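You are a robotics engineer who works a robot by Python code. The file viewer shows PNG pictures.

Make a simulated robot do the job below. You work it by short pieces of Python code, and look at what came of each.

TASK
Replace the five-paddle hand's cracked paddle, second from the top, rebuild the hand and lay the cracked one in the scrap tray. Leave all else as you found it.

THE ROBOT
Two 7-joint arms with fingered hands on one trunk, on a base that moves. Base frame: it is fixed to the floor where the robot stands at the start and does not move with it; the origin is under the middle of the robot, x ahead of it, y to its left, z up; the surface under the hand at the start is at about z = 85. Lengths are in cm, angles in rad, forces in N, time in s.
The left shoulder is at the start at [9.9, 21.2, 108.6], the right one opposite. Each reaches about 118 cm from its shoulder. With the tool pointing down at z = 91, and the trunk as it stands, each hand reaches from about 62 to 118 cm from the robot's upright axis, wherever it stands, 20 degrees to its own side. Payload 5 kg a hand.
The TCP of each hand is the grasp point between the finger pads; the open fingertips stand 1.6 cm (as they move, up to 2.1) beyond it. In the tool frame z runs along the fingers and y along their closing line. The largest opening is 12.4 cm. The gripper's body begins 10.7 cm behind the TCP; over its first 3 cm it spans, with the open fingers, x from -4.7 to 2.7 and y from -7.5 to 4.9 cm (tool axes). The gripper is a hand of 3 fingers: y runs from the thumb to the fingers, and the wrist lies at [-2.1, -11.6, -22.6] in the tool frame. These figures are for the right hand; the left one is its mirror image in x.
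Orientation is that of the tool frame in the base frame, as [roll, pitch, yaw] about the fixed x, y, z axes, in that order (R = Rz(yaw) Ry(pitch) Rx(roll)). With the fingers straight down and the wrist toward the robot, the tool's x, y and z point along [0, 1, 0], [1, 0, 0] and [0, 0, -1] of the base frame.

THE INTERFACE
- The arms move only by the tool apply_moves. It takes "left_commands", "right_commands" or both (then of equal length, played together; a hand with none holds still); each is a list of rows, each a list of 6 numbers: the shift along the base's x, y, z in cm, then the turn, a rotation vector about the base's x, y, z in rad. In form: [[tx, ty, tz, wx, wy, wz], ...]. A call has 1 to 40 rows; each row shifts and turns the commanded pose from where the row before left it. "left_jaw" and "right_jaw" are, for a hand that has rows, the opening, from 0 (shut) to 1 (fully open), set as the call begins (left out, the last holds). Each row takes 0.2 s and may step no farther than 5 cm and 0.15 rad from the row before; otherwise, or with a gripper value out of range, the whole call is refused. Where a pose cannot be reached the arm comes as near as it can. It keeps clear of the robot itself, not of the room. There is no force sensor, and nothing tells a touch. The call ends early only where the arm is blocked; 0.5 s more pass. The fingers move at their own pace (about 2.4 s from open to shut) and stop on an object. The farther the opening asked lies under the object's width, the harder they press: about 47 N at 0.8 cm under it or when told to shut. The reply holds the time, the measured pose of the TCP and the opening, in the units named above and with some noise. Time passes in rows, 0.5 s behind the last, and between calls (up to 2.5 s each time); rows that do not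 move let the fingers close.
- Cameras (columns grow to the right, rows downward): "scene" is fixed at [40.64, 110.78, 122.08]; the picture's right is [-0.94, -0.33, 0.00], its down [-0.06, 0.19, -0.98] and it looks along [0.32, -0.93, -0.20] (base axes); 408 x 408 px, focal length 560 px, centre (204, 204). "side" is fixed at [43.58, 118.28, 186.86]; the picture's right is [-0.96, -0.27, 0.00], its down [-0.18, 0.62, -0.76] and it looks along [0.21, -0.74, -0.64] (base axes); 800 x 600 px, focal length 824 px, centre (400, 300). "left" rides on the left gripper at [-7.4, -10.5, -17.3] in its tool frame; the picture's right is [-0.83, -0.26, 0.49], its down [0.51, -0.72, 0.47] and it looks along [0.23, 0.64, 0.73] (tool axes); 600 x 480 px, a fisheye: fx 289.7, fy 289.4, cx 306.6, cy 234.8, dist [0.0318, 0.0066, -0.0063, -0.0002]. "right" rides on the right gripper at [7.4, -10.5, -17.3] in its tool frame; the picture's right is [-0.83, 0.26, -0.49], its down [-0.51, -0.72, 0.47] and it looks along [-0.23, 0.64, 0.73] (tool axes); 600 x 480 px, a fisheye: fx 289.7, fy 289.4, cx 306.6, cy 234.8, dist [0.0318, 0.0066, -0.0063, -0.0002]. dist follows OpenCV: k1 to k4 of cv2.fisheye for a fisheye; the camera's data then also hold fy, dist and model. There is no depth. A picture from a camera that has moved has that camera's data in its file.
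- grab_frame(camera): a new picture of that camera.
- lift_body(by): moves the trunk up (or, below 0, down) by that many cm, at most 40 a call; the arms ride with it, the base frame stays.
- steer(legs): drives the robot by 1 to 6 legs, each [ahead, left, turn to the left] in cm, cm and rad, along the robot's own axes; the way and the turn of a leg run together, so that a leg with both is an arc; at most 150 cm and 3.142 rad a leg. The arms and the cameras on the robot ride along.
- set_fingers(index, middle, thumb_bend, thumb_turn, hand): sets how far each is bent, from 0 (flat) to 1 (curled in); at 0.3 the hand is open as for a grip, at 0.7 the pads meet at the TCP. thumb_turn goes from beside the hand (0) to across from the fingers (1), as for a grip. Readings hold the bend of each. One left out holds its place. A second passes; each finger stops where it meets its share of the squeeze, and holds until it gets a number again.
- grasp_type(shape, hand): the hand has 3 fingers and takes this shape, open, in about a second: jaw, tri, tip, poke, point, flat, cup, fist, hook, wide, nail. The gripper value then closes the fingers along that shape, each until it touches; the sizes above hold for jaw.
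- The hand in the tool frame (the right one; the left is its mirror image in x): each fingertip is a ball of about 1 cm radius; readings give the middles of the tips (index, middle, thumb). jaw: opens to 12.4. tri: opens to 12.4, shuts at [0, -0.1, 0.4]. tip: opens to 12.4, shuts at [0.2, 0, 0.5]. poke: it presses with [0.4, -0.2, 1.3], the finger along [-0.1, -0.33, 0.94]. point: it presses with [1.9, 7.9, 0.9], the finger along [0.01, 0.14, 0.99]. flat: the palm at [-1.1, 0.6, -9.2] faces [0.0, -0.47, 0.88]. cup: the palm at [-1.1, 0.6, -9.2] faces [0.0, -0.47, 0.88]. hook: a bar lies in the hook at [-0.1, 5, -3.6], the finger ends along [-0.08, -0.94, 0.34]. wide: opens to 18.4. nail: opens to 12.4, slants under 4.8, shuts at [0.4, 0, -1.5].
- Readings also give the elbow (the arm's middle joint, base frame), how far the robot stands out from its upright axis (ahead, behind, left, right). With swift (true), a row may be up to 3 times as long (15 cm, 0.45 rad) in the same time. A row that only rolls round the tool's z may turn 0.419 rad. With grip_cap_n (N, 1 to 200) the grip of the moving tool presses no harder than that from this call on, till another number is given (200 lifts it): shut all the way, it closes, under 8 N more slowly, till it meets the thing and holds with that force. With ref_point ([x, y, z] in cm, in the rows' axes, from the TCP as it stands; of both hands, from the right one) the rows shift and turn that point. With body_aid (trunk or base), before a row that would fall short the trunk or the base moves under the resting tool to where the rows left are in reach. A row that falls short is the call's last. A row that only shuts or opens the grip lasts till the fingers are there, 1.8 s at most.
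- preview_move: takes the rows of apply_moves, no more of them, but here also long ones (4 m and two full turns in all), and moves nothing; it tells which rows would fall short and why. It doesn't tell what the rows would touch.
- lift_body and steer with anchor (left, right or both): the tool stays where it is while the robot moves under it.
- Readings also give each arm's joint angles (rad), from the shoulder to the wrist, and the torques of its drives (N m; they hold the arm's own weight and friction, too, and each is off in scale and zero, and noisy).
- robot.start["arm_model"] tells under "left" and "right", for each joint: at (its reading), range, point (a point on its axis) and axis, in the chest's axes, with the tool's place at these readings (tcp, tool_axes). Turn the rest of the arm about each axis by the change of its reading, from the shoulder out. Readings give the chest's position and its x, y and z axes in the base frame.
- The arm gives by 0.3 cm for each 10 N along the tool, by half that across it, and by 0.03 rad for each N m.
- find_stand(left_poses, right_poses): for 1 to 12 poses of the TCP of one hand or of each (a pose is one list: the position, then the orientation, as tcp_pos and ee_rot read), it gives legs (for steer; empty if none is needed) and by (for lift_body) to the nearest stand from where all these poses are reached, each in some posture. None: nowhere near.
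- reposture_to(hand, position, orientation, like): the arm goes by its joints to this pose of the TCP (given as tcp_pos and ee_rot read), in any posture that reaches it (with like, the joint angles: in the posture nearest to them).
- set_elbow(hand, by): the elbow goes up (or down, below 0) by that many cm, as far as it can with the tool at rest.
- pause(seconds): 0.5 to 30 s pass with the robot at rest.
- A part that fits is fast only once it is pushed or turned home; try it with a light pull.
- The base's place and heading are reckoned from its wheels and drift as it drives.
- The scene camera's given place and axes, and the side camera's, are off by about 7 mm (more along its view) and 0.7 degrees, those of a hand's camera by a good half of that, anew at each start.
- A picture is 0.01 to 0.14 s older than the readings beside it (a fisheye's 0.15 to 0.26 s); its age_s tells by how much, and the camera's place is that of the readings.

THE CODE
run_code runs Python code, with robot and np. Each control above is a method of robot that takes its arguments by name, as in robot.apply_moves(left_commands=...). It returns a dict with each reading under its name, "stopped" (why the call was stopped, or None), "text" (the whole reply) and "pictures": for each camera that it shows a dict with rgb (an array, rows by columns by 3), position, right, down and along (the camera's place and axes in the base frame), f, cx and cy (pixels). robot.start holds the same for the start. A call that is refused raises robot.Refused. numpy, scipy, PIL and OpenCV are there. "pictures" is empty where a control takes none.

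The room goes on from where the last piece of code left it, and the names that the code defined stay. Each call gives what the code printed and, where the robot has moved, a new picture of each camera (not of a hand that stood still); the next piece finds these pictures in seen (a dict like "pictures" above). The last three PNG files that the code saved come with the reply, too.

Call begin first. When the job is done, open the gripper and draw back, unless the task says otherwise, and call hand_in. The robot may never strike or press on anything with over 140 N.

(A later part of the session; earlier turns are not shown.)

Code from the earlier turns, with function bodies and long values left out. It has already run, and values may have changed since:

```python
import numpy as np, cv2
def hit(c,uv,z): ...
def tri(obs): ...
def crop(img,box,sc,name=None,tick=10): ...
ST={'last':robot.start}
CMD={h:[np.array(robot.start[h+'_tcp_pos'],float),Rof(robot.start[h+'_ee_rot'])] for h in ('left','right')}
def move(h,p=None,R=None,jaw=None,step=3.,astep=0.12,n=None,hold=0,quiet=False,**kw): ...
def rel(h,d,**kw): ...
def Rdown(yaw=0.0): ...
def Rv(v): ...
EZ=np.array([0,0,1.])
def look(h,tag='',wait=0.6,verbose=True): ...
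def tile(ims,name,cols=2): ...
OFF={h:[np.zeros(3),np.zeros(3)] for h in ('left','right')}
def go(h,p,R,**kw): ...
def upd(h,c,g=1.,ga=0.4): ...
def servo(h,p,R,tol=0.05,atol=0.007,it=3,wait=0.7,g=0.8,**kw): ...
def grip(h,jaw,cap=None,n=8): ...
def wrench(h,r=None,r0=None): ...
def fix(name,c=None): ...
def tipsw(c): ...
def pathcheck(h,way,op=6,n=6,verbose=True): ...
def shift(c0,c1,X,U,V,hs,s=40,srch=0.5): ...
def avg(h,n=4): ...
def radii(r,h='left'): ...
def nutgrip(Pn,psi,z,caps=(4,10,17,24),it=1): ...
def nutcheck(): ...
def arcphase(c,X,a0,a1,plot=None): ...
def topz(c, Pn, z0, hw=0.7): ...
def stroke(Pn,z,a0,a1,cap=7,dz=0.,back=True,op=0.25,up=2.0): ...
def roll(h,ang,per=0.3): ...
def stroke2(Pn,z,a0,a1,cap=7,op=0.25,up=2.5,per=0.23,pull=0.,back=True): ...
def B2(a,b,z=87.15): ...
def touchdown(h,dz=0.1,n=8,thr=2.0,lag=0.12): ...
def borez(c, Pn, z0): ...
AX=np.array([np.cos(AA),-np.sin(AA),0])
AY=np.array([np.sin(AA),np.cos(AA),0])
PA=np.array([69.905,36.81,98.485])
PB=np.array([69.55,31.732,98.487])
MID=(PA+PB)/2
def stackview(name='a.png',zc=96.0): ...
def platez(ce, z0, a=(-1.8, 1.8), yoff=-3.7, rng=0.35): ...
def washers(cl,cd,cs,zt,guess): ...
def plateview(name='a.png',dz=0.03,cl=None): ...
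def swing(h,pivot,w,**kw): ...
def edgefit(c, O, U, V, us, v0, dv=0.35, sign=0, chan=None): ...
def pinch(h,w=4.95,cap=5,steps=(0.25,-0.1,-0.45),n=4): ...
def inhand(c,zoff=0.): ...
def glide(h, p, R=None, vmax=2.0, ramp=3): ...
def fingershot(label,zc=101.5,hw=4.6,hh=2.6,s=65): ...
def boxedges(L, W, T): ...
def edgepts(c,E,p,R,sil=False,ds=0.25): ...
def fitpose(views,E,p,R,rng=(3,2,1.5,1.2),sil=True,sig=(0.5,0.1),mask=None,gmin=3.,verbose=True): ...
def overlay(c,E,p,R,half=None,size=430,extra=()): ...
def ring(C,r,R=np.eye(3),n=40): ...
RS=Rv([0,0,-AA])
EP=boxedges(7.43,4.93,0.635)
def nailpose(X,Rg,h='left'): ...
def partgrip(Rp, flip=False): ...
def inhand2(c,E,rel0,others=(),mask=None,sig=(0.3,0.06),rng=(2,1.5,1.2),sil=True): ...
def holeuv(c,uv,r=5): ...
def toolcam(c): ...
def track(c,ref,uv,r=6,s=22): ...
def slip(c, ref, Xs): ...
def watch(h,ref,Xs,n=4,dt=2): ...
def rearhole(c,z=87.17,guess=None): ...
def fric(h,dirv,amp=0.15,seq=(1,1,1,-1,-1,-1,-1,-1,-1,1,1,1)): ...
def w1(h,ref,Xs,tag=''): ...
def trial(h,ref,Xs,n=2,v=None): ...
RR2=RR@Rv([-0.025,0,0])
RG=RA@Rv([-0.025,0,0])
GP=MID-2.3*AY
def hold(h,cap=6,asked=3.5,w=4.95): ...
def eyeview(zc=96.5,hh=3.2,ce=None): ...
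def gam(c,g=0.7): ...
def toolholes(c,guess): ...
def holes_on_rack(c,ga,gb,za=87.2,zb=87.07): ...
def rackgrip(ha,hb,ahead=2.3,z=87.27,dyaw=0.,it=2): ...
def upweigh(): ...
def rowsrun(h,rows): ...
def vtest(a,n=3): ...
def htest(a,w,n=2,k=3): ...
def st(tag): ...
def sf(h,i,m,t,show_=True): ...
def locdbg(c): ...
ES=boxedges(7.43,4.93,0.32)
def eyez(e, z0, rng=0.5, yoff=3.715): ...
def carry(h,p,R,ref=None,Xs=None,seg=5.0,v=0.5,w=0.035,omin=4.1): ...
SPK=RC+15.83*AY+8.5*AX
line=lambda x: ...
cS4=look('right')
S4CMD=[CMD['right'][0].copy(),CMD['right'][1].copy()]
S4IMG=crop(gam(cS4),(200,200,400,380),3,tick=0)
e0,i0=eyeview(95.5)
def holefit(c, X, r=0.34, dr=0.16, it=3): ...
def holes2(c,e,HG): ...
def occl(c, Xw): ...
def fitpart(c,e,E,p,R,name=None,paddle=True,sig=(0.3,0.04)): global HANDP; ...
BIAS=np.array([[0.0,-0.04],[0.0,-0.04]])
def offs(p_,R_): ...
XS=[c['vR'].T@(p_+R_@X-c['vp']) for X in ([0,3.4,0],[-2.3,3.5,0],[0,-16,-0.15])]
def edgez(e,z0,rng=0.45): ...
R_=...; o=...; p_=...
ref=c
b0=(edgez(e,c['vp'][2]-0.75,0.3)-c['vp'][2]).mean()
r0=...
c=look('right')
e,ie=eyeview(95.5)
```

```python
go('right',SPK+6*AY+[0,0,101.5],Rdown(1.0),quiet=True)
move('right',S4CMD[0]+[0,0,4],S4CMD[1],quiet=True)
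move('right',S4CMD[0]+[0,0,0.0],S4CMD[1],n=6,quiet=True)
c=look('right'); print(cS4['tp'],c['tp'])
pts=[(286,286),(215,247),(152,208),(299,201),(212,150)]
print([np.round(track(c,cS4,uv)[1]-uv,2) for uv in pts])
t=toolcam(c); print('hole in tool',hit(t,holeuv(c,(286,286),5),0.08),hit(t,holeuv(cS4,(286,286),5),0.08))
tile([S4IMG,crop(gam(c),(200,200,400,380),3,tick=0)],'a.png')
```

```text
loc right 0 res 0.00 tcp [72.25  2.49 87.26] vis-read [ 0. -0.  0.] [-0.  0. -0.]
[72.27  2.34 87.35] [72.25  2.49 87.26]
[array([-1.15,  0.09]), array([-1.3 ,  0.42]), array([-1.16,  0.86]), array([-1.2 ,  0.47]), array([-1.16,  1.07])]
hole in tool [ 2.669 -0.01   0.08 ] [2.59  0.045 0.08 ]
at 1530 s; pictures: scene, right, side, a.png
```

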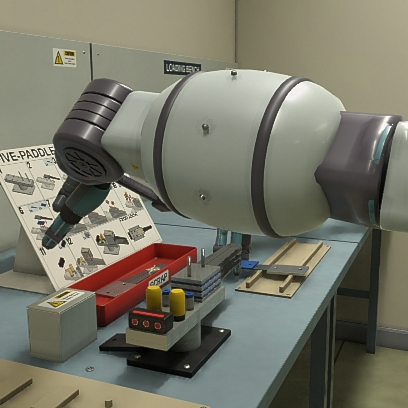

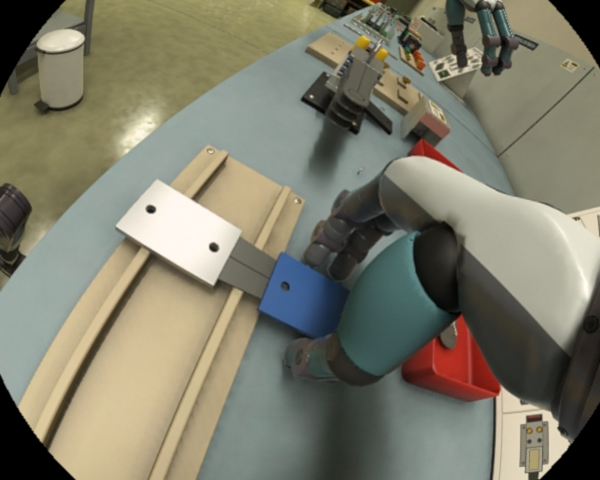

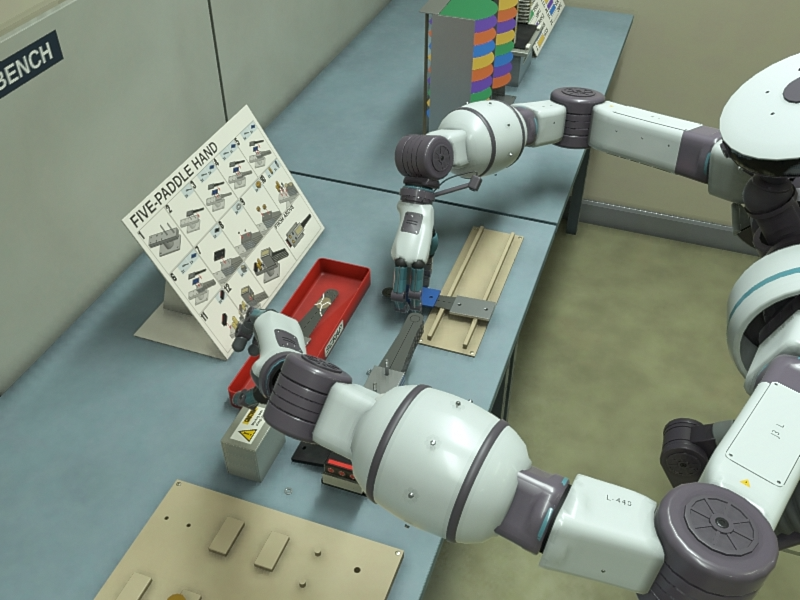

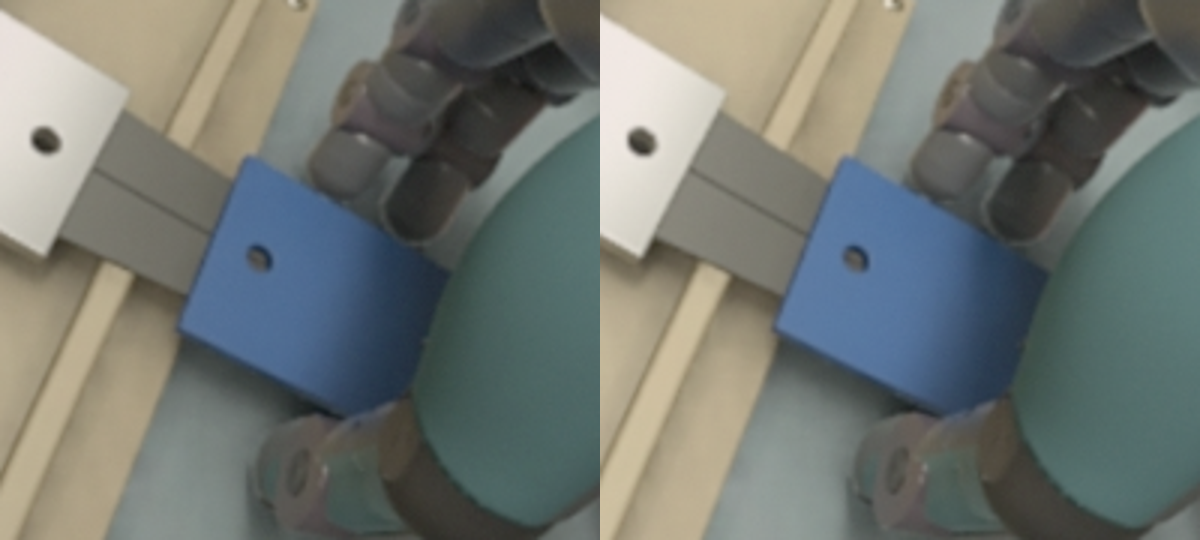

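```python
rel('right',-0.08*AX-0.04*AY+[0,0,0.18],n=2,quiet=True)
pinch('right',steps=(0.25,-0.15,-0.5),cap=3); grip('right',3.7/12.4,3,n=5)
c0=look('right'); t=toolcam(c0); h0=hit(t,holeuv(c0,(286,287),5),0.25); print(h0)
XS=[h0,np.array([3.72,2.5,0.25])]; ref=c0
rel('right',[0,0,1.0],n=4,quiet=True); c=look('right'); s=slip(c,ref,XS); print(s)
assert abs(s[0][1])<0.25
carry('right',SPK+2*AY+[0,0,98.5],RR2,ref,XS)
carry('right',MID-7*AY+[0,0,99.6],RG,ref,XS)
carry('right',MID+[0,0,99.5],RG,ref,XS,seg=7.5)
c=look('right'); e,ie=eyeview(98.5)
p_,R_=fitpart(c,e,ES,c['vp']+c['vR']@[0,0.05,0.25],RS,'a.png',paddle=False)
H=holes2(c,e,[c['vR'].T@(p_+R_@[0,2.54,0]-c['vp'])]); ie.save('b.png')
```

```text
pinch 4.76 [[1.15, 3.29, 0.44], [-1.36, 3.4, 0.57], [0.1, -3.44, 0.24]] [72.28, 2.36, 87.45]
grip right open 4.76 tips [[1.15, 3.29, 0.44], [-1.36, 3.4, 0.57], [0.1, -3.44, 0.24]] bend [0.54, 0.55, 0.54, 1.0] pos [72.28, 2.35, 87.45]
loc right 0 res 0.00 tcp [72.28  2.35 87.45] vis-read [ 0. -0.  0.] [ 0. -0.  0.]
[2.634 0.043 0.25 ]
loc right 0 res 0.00 tcp [72.11  2.26 88.52] vis-read [0. 0. 0.] [-0. -0. -0.]
[(0.91, 0.153, -0.06), (0.94, 0.139, 0.28)]
  carry 1540.1 [72.15, 2.98, 91.77] 4.73 [(0.62, -0.023, 0.07), (-1.0, 0.0, 0.0)]
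  carry 1541.8 [72.13, 3.66, 95.13] 4.73 [(0.52, -0.036, 0.14), (0.81, 0.021, 29.14)]
  carry 1543.6 [72.25, 4.23, 98.27] 4.73 [(0.54, -0.032, 0.14), (-1.0, 0.0, 0.0)]
  carry 1546.2 [71.73, 8.87, 98.49] 4.73 [(0.58, -0.012, 0.02), (0.84, 0.191, -0.04)]
  carry 1548.8 [71.16, 13.57, 98.68] 4.73 [(0.57, 1.191, 19.91), (-1.0, 0.0, 0.0)]
  carry 1551.2 [70.36, 18.05, 98.91] 4.73 [(0.51, 1.634, 17.79), (0.83, 0.191, -0.3)]
  carry 1553.6 [69.74, 22.64, 98.99] 4.73 [(-1.0, 0.0, 0.0), (0.86, 0.195, -0.45)]
  carry 1556.0 [69.15, 27.21, 99.32] 4.73 [(-1.0, 0.0, 0.0), (0.83, 0.19, -0.64)]
  carry 1559.5 [69.6, 34.21, 99.3] 4.73 [(0.95, -0.096, -0.42), (0.83, -0.016, -0.58)]
loc right 14 res 0.08 tcp [69.601 34.261 99.203] vis-read [ 0.    0.1  -0.12] [ 0.001 -0.001 -0.001]
fit [69.707 34.285 98.765] rot [ 0.009 -0.021 -0.074] [(35, 0.27), (53, 0.18)]
  holes - pins [array([-0.011,  0.007, 98.791]), array([-0.032,  0.018, 98.739])] tilt [0.021 0.01 ]
  hole [69.895 36.835 98.831] px [array([ 0.1, -0.2]), array([ 0.2, -0. ])] own only [69.9   36.828 98.791]
at 1560 s; pictures: scene, right, side, a.png, b.png
```

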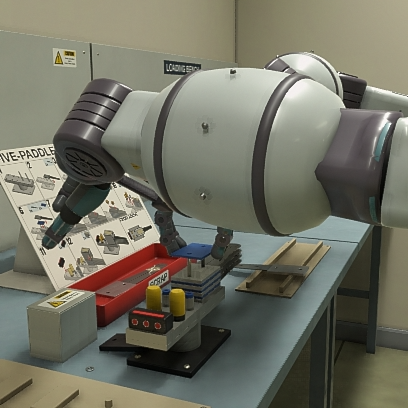

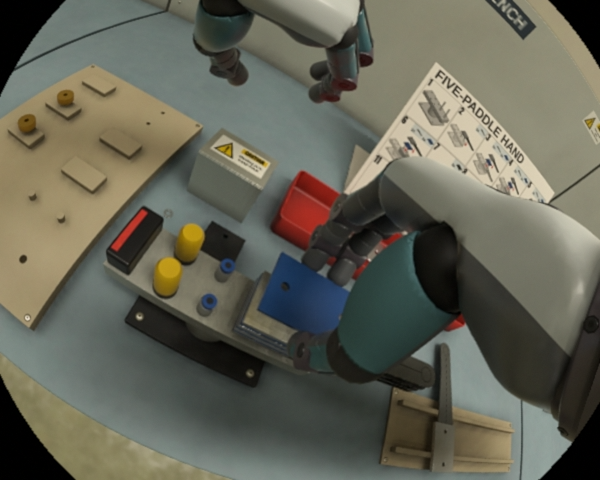

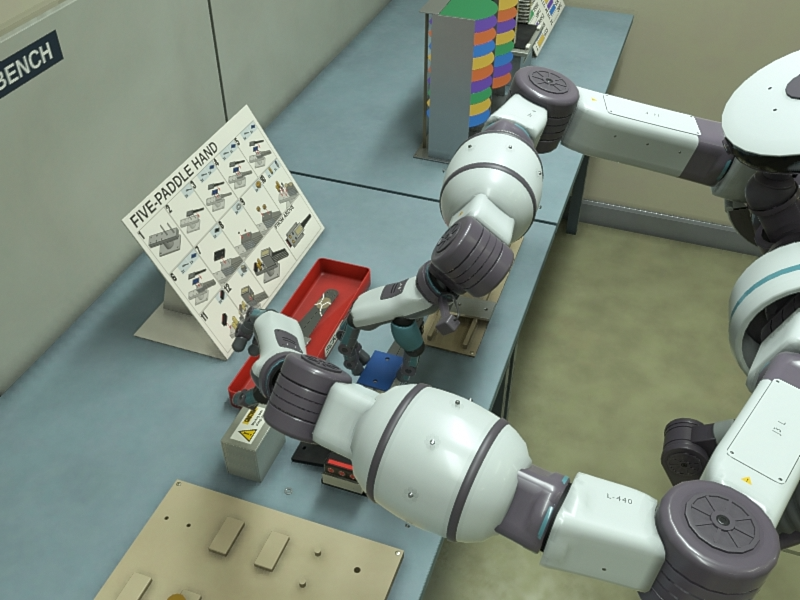

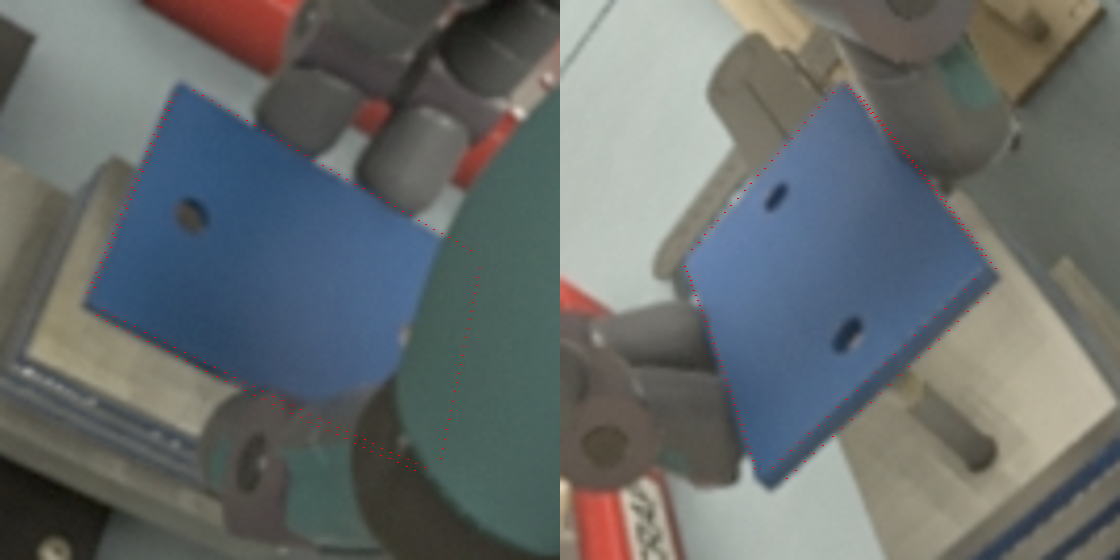

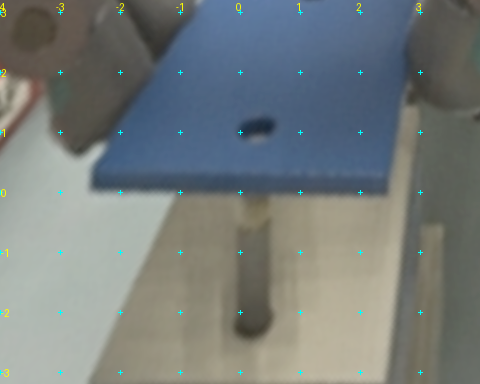

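```python
upd('right',c,1.0)
ref=c; b0=(edgez(e,c['vp'][2]-0.72,0.3)-c['vp'][2]).mean(); print(b0); r0=avg('right',1)
XS=[np.array([3.72,-2.4,0.4]),np.array([3.72,2.5,0.4])]
for k in range(14):
    dz=min(0.2 if k<3 else 0.45,c['vp'][2]-96.22)
    if dz<0.05: break
    rel('right',[0,0,-dz],n=2,quiet=True); c=look('right',verbose=False); e,ie=eyeview(97)
    bz=edgez(e,c['vp'][2]+b0+0.05,0.28)-c['vp'][2]; s=slip(c,ref,XS)
    print(np.round(c['vp'],2),'bottom',np.round(bz,2),s,np.round(wrench('right',ST['last'],r0)[:3],1),ST['last']['right_opening'])
    if k<4 and bz.mean()>b0+0.2: break
tile([ie,crop(gam(c),(235,210,395,370),3,tick=0),crop(gam(fix('scene')),(160,235,240,315),6,tick=0)],'a.png',3)
```

```text
-0.7130116191147948
[69.61 34.25 99.05] bottom [-0.85 -0.81] [(0.99, 0.123, -0.41), (0.99, 0.159, -0.03)] [ 0.   0.4 -0.4] 4.73
[69.63 34.27 98.8 ] bottom [-0.82 -0.47] [(0.97, 0.574, -1.47), (0.95, 0.809, -1.13)] [-0.1  1.   0.6] 4.74
[69.64 34.27 98.66] bottom [-0.92 -0.57] [(0.95, 0.625, -1.21), (0.96, 0.892, -1.57)] [-1.1 -1.5 -2.2] 4.74
[69.66 34.25 98.16] bottom [-0.72 -0.64] [(0.92, -0.42, 2.69), (0.95, 0.909, -4.17)] [-0.4 -0.2 -0.7] 4.49
[69.65 34.24 97.68] bottom [-0.39 -0.83] [(0.9, -0.875, 2.94), (0.94, 0.402, -4.63)] [-2.4  2.4  1.2] 4.2
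[69.6  34.28 97.2 ] bottom [-0.85 -0.4 ] [(0.88, -1.605, 4.38), (0.96, -0.173, -5.74)] [-1.9  0.8  0. ] 3.88
[69.57 34.28 96.82] bottom [-0.47 -0.59] [(0.9, -2.039, 4.79), (0.97, -0.701, -5.38)] [-1.2  2.3 -2.3] 3.6
[69.62 34.28 96.7 ] bottom [-0.4  -0.74] [(0.91, -1.882, 3.32), (0.97, -0.862, -5.25)] [-3.4 -0.2 -8.9] 3.7
[69.58 34.26 96.69] bottom [-0.43 -0.74] [(0.92, -1.965, 3.65), (0.99, -1.031, -4.55)] [ -2.7  -0.2 -16.4] 3.6
[69.55 34.3  96.57] bottom [-0.61 -0.56] [(0.97, -1.384, -2.18), (0.97, -1.494, 0.01)] [ -0.9   0.9 -23. ] 3.6
[69.57 34.31 96.55] bottom [-0.6  -0.57] [(0.97, -1.374, -2.27), (0.97, -1.509, -0.16)] [ -0.9   1.3 -28.4] 3.63
[69.57 34.3  96.52] bottom [-0.6  -0.54] [(0.98, -1.455, -2.24), (0.98, -1.534, -0.18)] [ -1.    1.3 -34.3] 3.67
[69.54 34.29 96.5 ] bottom [-0.57 -0.52] [(0.97, -1.529, -2.08), (0.98, -1.582, -0.09)] [ -2.1   0.4 -40.9] 3.69
[69.51 34.27 96.47] bottom [-0.55 -0.52] [(0.97, -1.591, -1.79), (0.97, -1.639, 0.22)] [ -1.2   1.3 -46.7] 3.72
at 1580 s; pictures: scene, right, left, side, a.png
```

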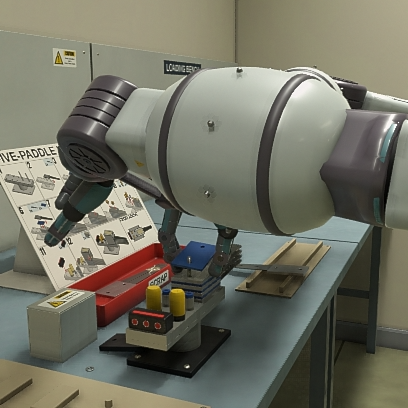

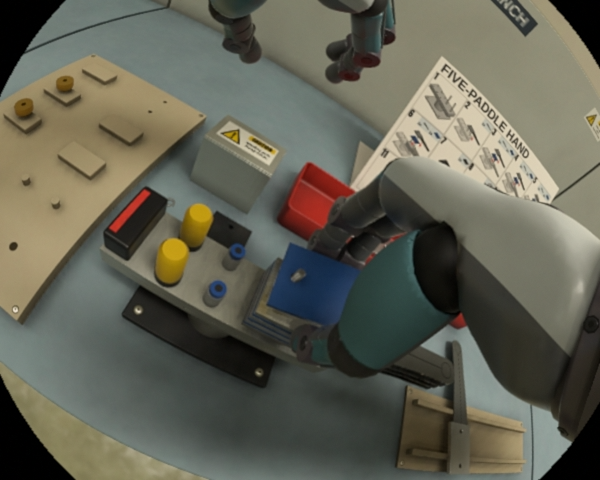

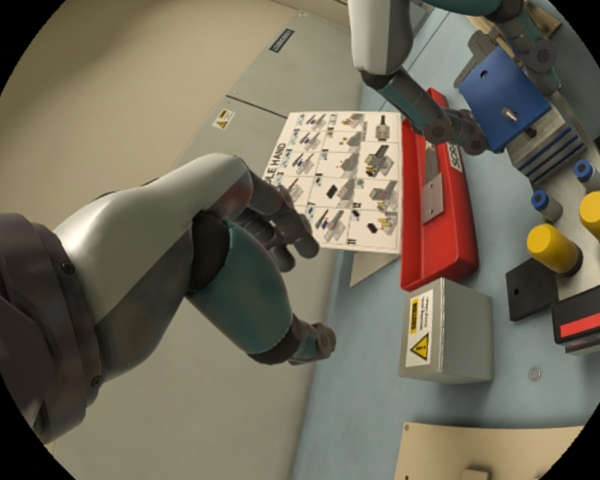

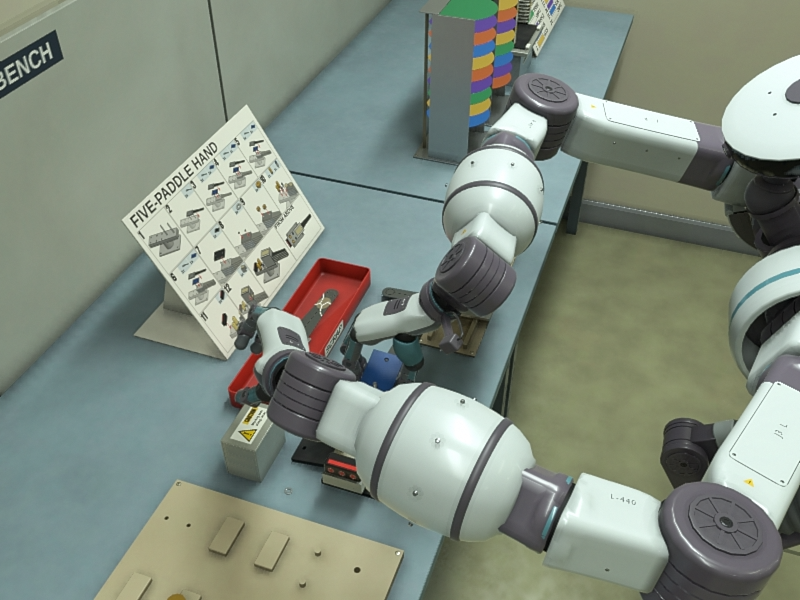

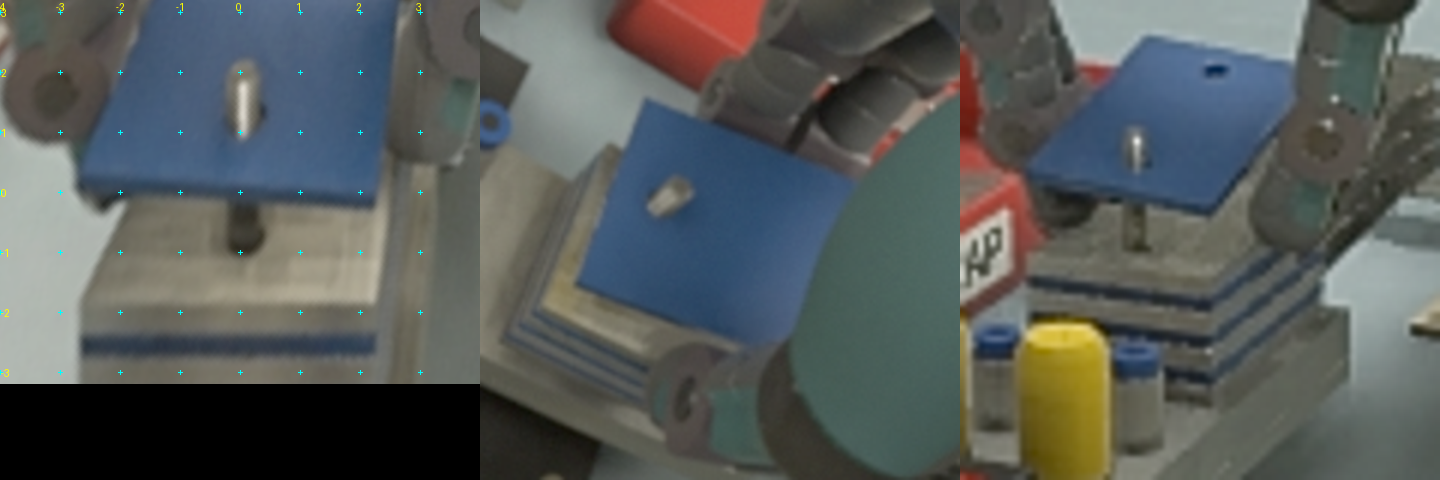

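```python
print(CMD['right'][0]+OFF['right'][0])
go('right',[69.6,34.27,96.85],RG,n=5,quiet=True)
r=avg('right',2); print(np.round(wrench('right',r,r0)[:3],1),r['right_opening'],r['right_fingertips'])
c=look('right'); eL=look('left'); e,ie=eyeview(97)
tile([crop(gam(e),(440,20,580,160),4,tick=0),crop(gam(c),(235,210,395,370),3.5,tick=0),crop(gam(fix('scene')),(160,225,240,305),7,tick=0),crop(gam(fix('side')),(340,330,420,410),7,tick=0)],'a.png',2)
```

```text
[69.601 34.261 94.19 ]
[ 1.4  0.9 -1.5] 3.31 [[1.24, 2.77, 0.57], [-1.13, 2.58, 0.39], [-0.03, -2.76, 0.49]]
loc right 12 res 0.08 tcp [69.565 34.354 96.79 ] vis-read [ 0.02 -0.01  0.06] [-0.001 -0.     0.003]
loc left 12 res 0.06 tcp [ 86.297  45.048 104.313] vis-read [ 0.02 -0.02 -0.04] [ 0.001 -0.     0.   ]
at 1584 s; pictures: scene, right, left, side, a.png
```

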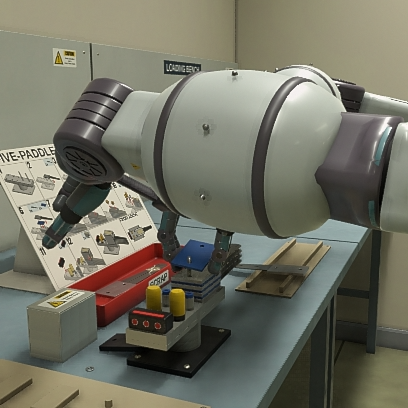

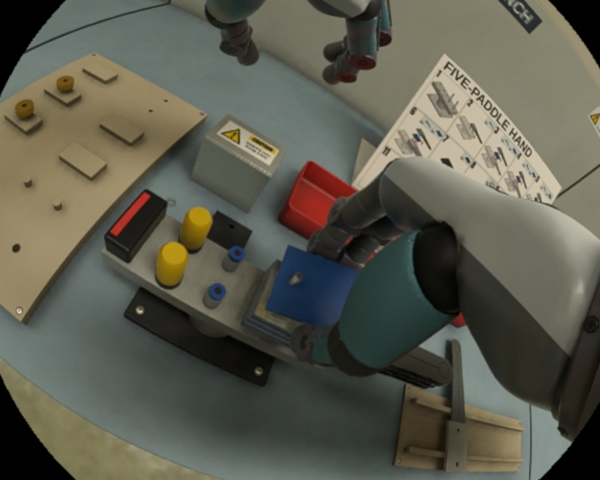

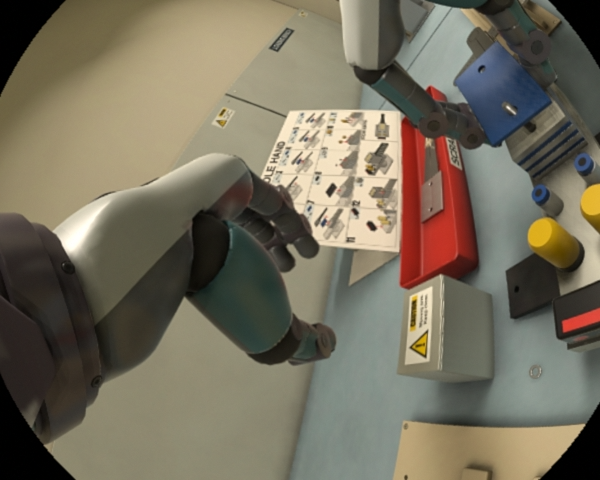

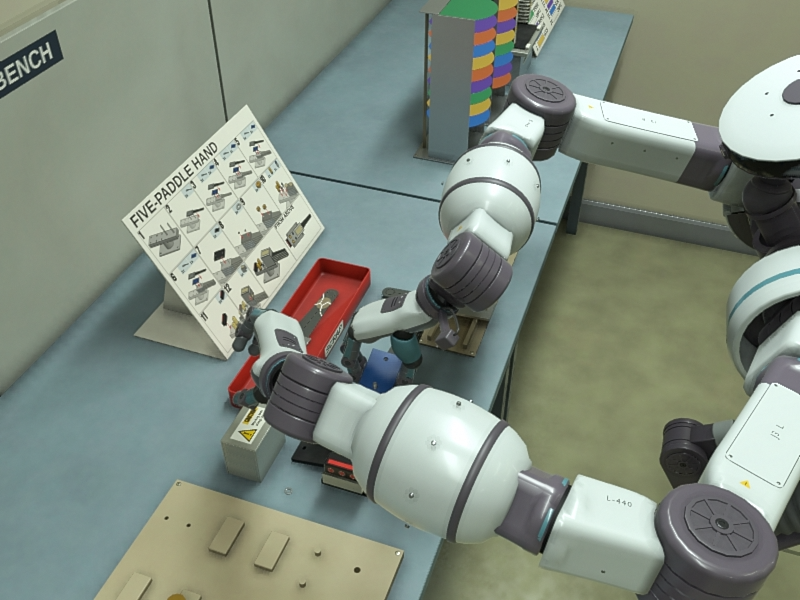

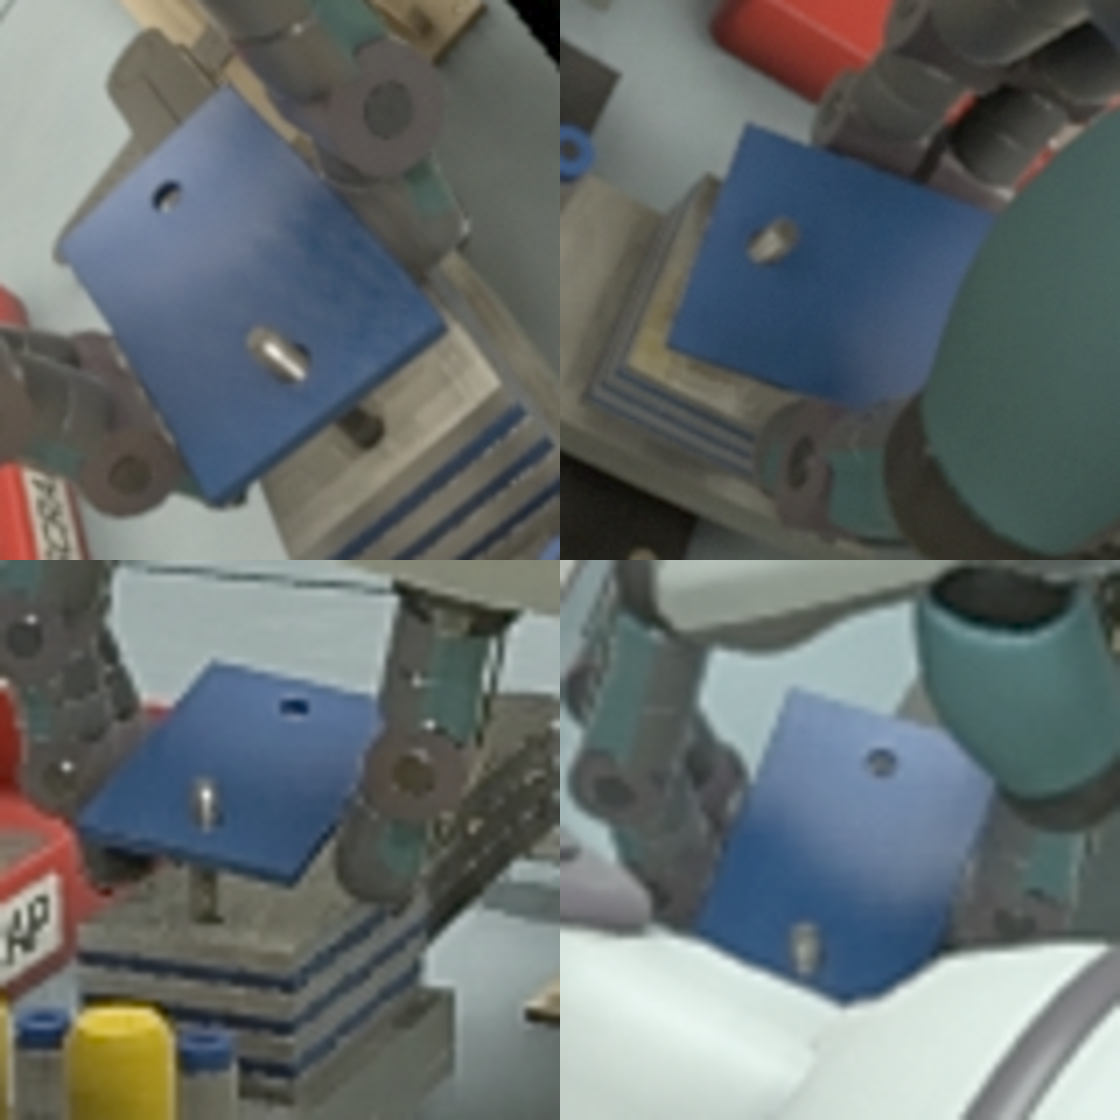

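```python
sc=fix('scene'); sd=fix('side')
def px(k,box,s,u,v): return (box[0]+u/s-0.5,box[1]+v/s-0.5)
E_=lambda u,v:(440+u/4-.5,20+v/4-.5); C_=lambda u,v:(235+(u-560)/3.5-.5,210+v/3.5-.5); S_=lambda u,v:(160+u/7-.5,225+(v-560)/7-.5); D_=lambda u,v:(340+(u-560)/7-.5,330+(v-560)/7-.5)
pts={'rear+x':[(e,E_(210,492)),(c,C_(747,123)),(sc,S_(76,822))],'rear-x':[(e,E_(443,322)),(c,C_(669,343)),(sc,S_(294,872))],'front+x':[(e,E_(58,250)),(sc,S_(213,660)),(sd,D_(792,688))],'holeB':[(e,E_(167,196)),(sc,S_(294,706)),(sd,D_(879,763))]}
W={}
for k,o in pts.items():
    X,er=tri(o); W[k]=X; print(k,np.round([(X-MID)@AX,(X-MID)@AY,X[2]],2),er)
ux=W['rear+x']-W['rear-x']; ux/=np.linalg.norm(ux); uy=W['rear+x']-W['front+x']; uy-=ux*(uy@ux); uy/=np.linalg.norm(uy)
R0_=np.array([ux,uy,np.cross(ux,uy)]).T; p0_=(W['rear+x']+W['rear-x'])/2-3.715*uy
HANDP=(c['vp'],c['vR'])
p_,R_=fitpose([c,e,sc,sd],ES,p0_,R0_,rng=(2,1.5,1.2),sil=True,sig=(0.2,0.04),mask=lambda k,cc,X,Xw: occl(cc,Xw)&((X[:,1]<2) if k==3 else True))
print(offs(p_,R_),[(p_+R_@[0,s*2.54,0])[2] for s in (1,-1)],'slopes',R_[2,:2])
tile([overlay(k,ES,p_,R_,size=500) for k in (c,e,sc,sd)],'a.png')
print(np.round((tipsw(c)-MID)@np.array([AX,AY,EZ]).T,2))
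```

```text
rear+x [ 2.35  3.84 97.62] [array([0.5, 0.8]), array([ 0.3, -0. ]), array([ 0.2, -0.3])]
rear-x [-2.47  3.53 96.92] [array([-0.1, -1.1]), array([ 0. , -0.3]), array([-0.2,  0.3])]
front+x [ 2.6  -3.44 99.31] [array([ 0.4, -1.1]), array([-0.5,  0.2]), array([-0.2, -0.1])]
holeB [ 0.13 -2.41 98.75] [array([ 0. , -0.2]), array([-0.3,  0.1]), array([ 0.2, -0. ])]
fit [69.81  34.375 98.145] rot [-0.255 -0.126 -0.03 ] [(49, 0.3), (83, 0.24), (70, 0.29), (43, 0.25)]
[[0.02  0.024]
 [0.13  0.196]] [np.float64(97.51132893376538), np.float64(98.77902304137095)] slopes [ 0.128 -0.25 ]
[[ 2.62  1.32 96.3 ]
 [ 2.42 -1.05 96.47]
 [-2.91  0.04 96.22]]
at 1584 s; pictures: a.png
```

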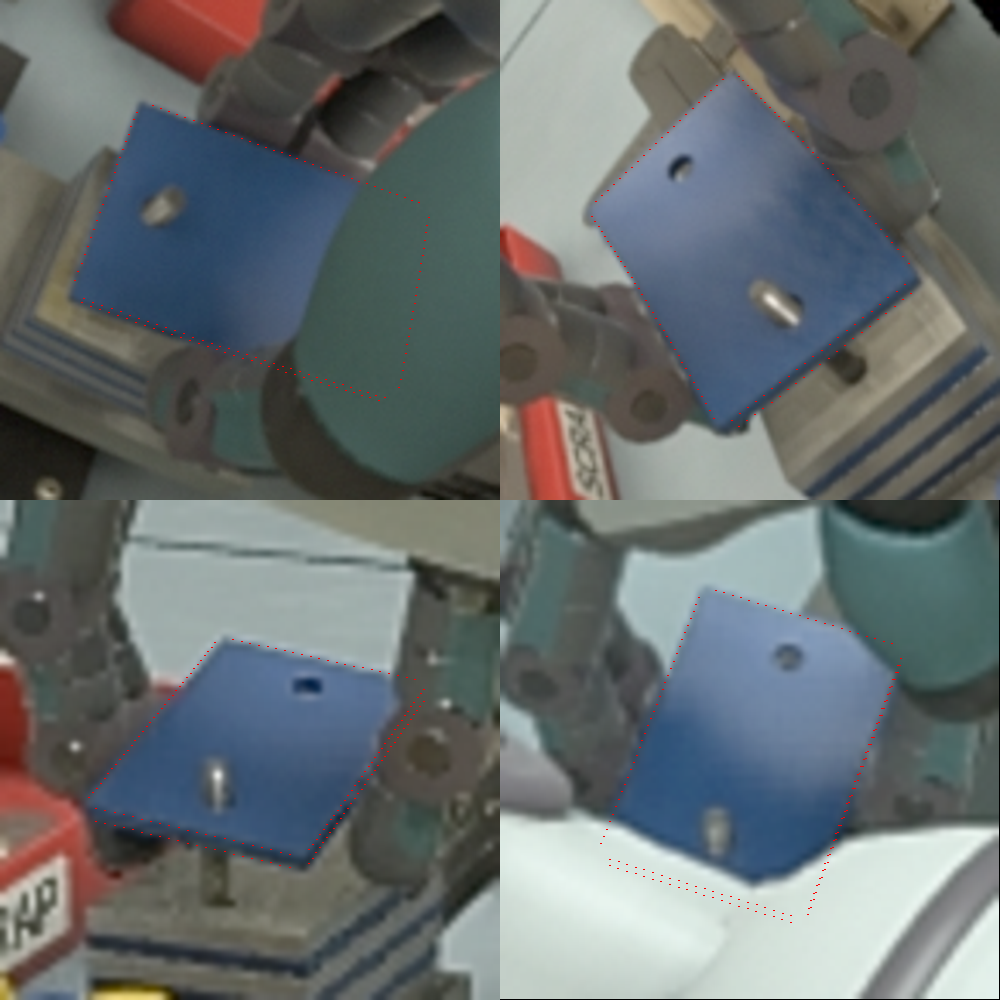

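```python
def rigid(h,pivot,w,d=(0,0,0),n=4):
    # turn the real hand about a world point, then shift
    pr=CMD[h][0]+OFF[h][0]; p=np.asarray(pivot)+Rv(w)@(pr-pivot)+np.asarray(d)
    return move(h,CMD[h][0]+(p-pr),Rv(w)@CMD[h][1],n=n,quiet=True)
def fit4(p,R,E=ES,name='a.png',sig=(0.25,0.06)):
    global HANDP,c,e,sc,sd
    c=look('right',verbose=False); e,_=eyeview(97); sc=fix('scene'); HANDP=(c['vp'],c['vR'])
    p,R=fitpose([c,e,sc],E,p,R,rng=(3,2,1.5,1.2),sil=True,sig=sig,mask=lambda k,cc,X,Xw: occl(cc,Xw),verbose=False)
    T=0.32 if E is ES else 0.635
    b=[p+R@[0,s*2.54,-T] for s in (1,-1)]
    print('hole bottoms',[np.round([(x-P_)@AX,(x-P_)@AY,x[2]],2) for x,P_ in zip(b,(PA,PB))],'slopes',np.round(R[2,:2],3),'hand',np.round(c['vp'],2),'open',ST['last']['right_opening'],'F',np.round(wrench('right',ST['last'],r0)[:3],1))
    if name: tile([overlay(k,E,p,R,size=450) for k in (c,e,sc)],name,3)
    return p,R
upd('right',c,1.0,0.)
PBT=np.r_[PB[:2],98.42]; PAT=np.r_[PA[:2],98.42]
w=0.12*AX; rigid('right',PBT,w,-0.07*AY)
p_,R_=fit4(PBT+Rv(w)@(p_-PBT)-0.07*AY,Rv(w)@R_)
```

```text
hole bottoms [array([-0.01,  0.01, 97.49]), array([ 0.16,  0.13, 98.55])] slopes [ 0.168 -0.209] hand [69.55 34.46 97.03] open 3.31 F [0.3 4.7 1.1]
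at 1586 s; pictures: scene, right, side, a.png
```

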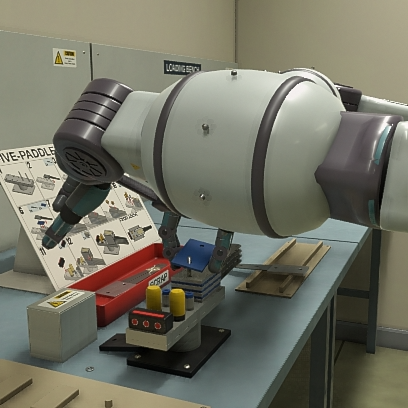

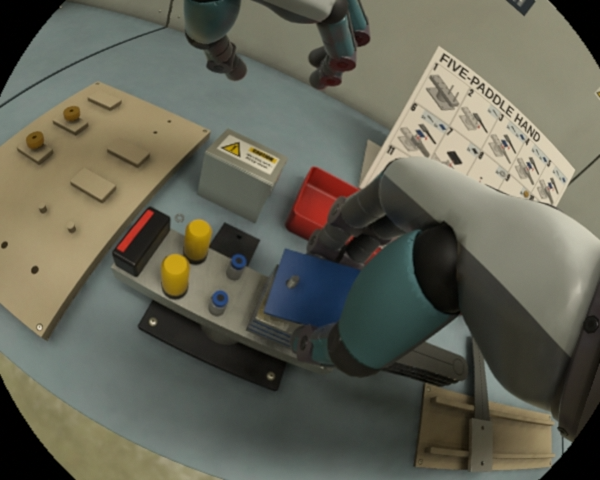

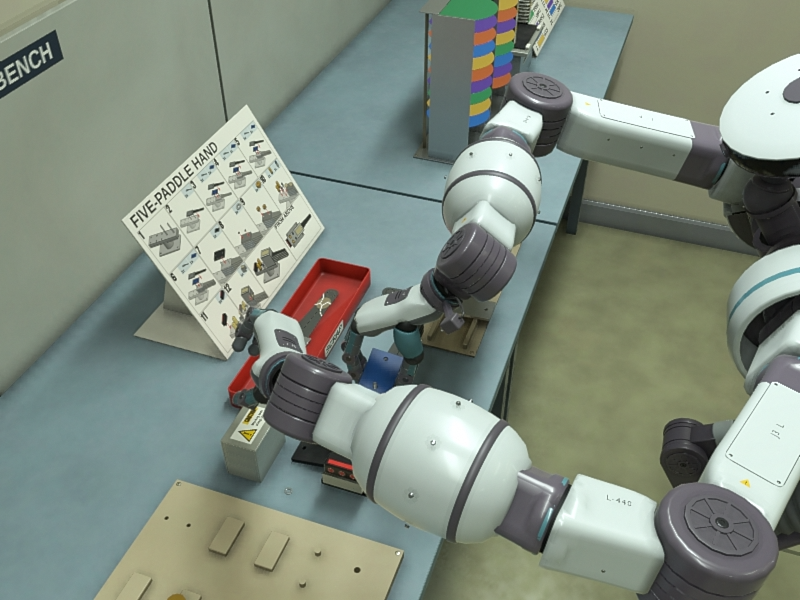

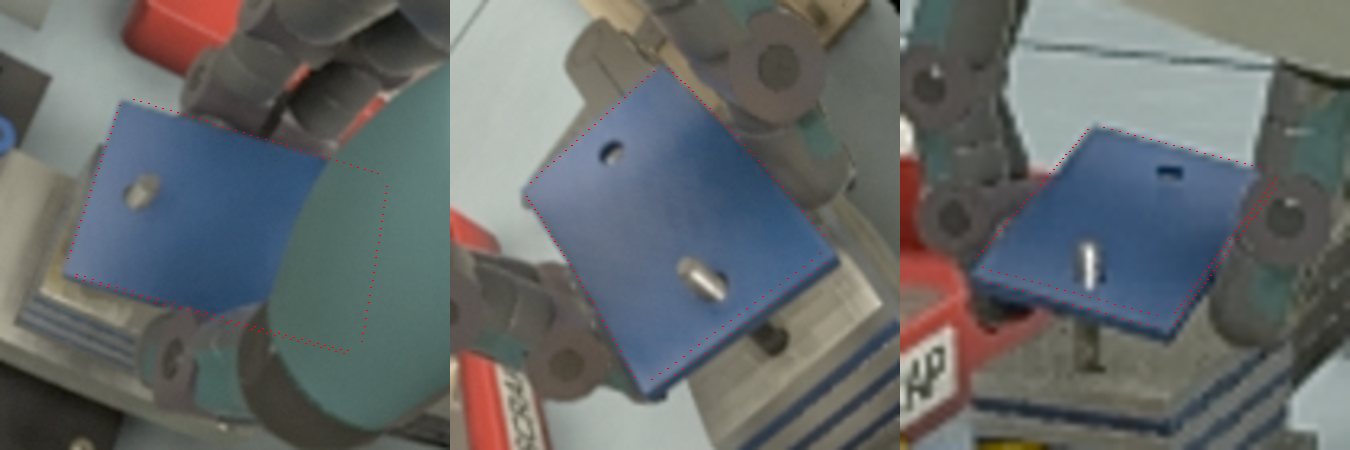

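```python
go('right',[69.6,34.27,97.0],RG,n=3,quiet=True)
for a in (4.2,4.8,5.4,6.4): grip('right',a/12.4,200,n=2)
p_,R_=fit4(MID+[0.05,0.1,98.1],Rv([-0.27,-0.08,-0.03]),sig=(0.3,0.1))
tile([crop(gam(e),(440,20,580,160),4,tick=0),crop(gam(c),(235,210,395,370),3.5,tick=0),crop(gam(sc),(160,225,240,305),7,tick=0)],'b.png',3)
```

```text
grip right open 4.08 tips [[1.17, 3.09, 0.49], [-1.22, 3.08, 0.47], [-0.01, -3.2, 0.38]] bend [0.56, 0.56, 0.57, 1.0] pos [69.75, 34.39, 96.85]
grip right open 4.56 tips [[1.23, 3.41, 0.49], [-1.2, 3.36, 0.46], [0.01, -3.47, 0.39]] bend [0.54, 0.54, 0.56, 1.0] pos [69.74, 34.39, 96.87]
grip right open 5.12 tips [[1.2, 3.52, 0.52], [-1.21, 3.73, 0.54], [-0.12, -3.79, 0.4]] bend [0.52, 0.52, 0.54, 1.0] pos [69.74, 34.39, 96.87]
grip right open 6.09 tips [[1.23, 4.15, 0.53], [-1.15, 4.17, 0.56], [-0.1, -4.2, 0.35]] bend [0.49, 0.49, 0.5, 1.0] pos [69.74, 34.39, 96.87]
hole bottoms [array([ 0.02, -0.06, 97.22]), array([ 0.08,  0.08, 98.37])] slopes [ 0.13  -0.226] hand [69.66 34.32 96.91] open 6.09 F [-0.9 -0.2 -0.6]
at 1592 s; pictures: scene, right, side, a.png, b.png
```

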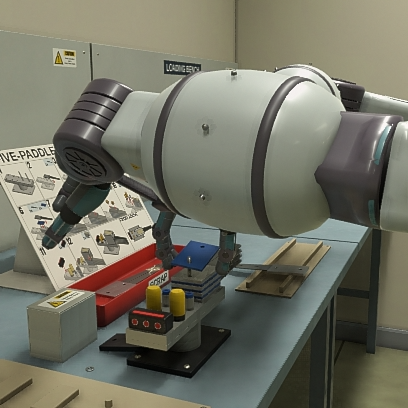

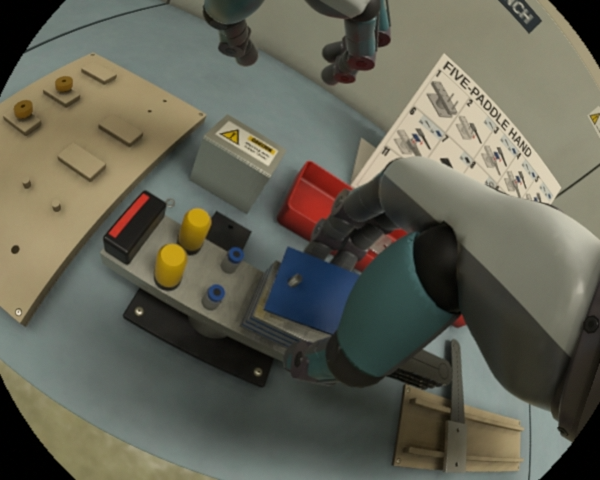

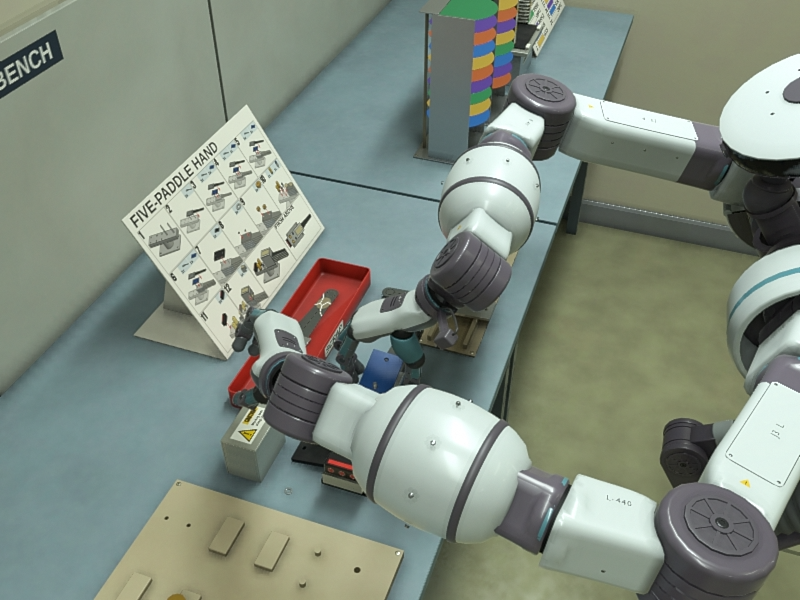

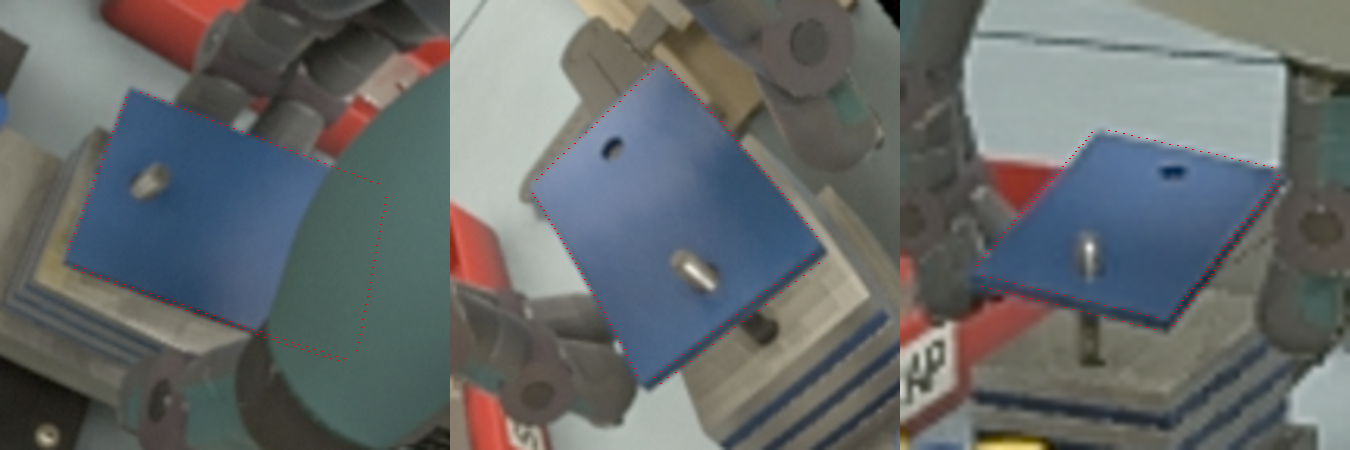

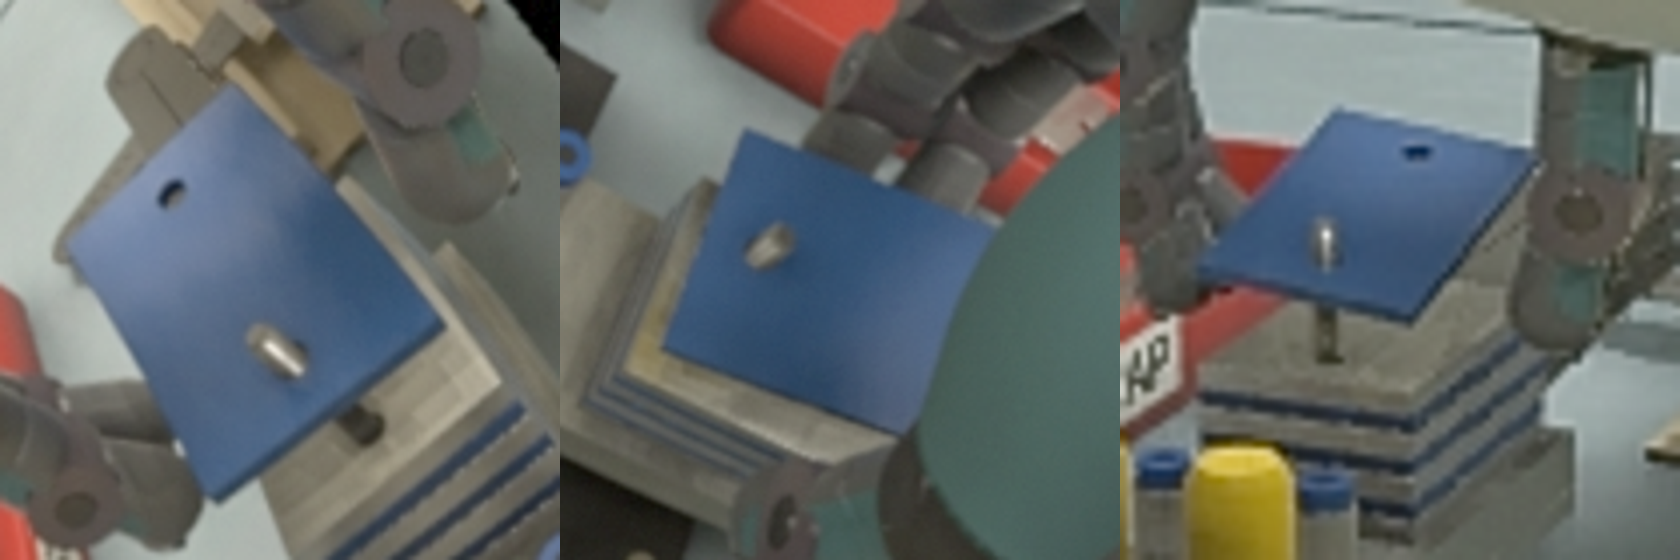

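```python
def gripof(p,R,depth=0.26):
    Rt=np.array([R[:,1],R[:,0],-R[:,2]]).T@Rv([-0.025,0,0]); return p+depth*R[:,2],Rt
print(np.round(gripof(MID,RS)[1]-RG,3).max())
pg,Rg=gripof(p_,R_); pathcheck('right',[(pg,Rg)],op=6.2,n=3)
c=servo('right',pg,Rg,it=2,n=8)
p_,R_=fit4(p_,R_,name=None)
pinch('right',steps=(0.25,-0.15,-0.5),cap=3); grip('right',4.0/12.4,4,n=4); r0=avg('right',2)
p_,R_=fit4(p_,R_)
print('in hand',np.round(c['vR'].T@(p_-c['vp']),2))
```

```text
0.0
  leg box -1.1 other 5.9 ik 0.00 [ 2.53 -0.24 -1.67  1.41  1.12 -1.72  1.56]
 servo right n 6 err [ 0.008 -0.045 -0.098] [0.001 0.001 0.004] read-vis [ 0.01 -0.04  0.01]
 servo right n 6 err [-0.025  0.058  0.016] [0.001 0.002 0.003] read-vis [ 0.03 -0.02 -0.02]
 servo right n 6 err [ 0.014 -0.013  0.006] [0.001 0.002 0.002] read-vis [ 0.02  0.05 -0.02]
hole bottoms [array([ 0.  , -0.06, 97.23]), array([ 0.05,  0.08, 98.37])] slopes [ 0.119 -0.224] hand [69.72 34.4  98.37] open 6.12 F [ 3.  -2.2 -2.2]
pinch 4.76 [[1.23, 3.41, 0.47], [-1.15, 3.32, 0.55], [0.0, -3.57, 0.32]] [69.7, 34.45, 98.35]
grip right open 4.63 tips [[1.22, 3.28, 0.45], [-1.16, 3.3, 0.38], [0.0, -3.38, 0.42]] bend [0.55, 0.55, 0.55, 1.0] pos [69.71, 34.46, 98.36]
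hole bottoms [array([ 0.06, -0.06, 97.19]), array([ 0.07,  0.09, 98.36])] slopes [ 0.109 -0.229] hand [69.68 34.43 98.39] open 4.63 F [ 0.5  0.7 -0. ]
in hand [0.01 0.04 0.32]
at 1605 s; pictures: scene, right, side, a.png
```

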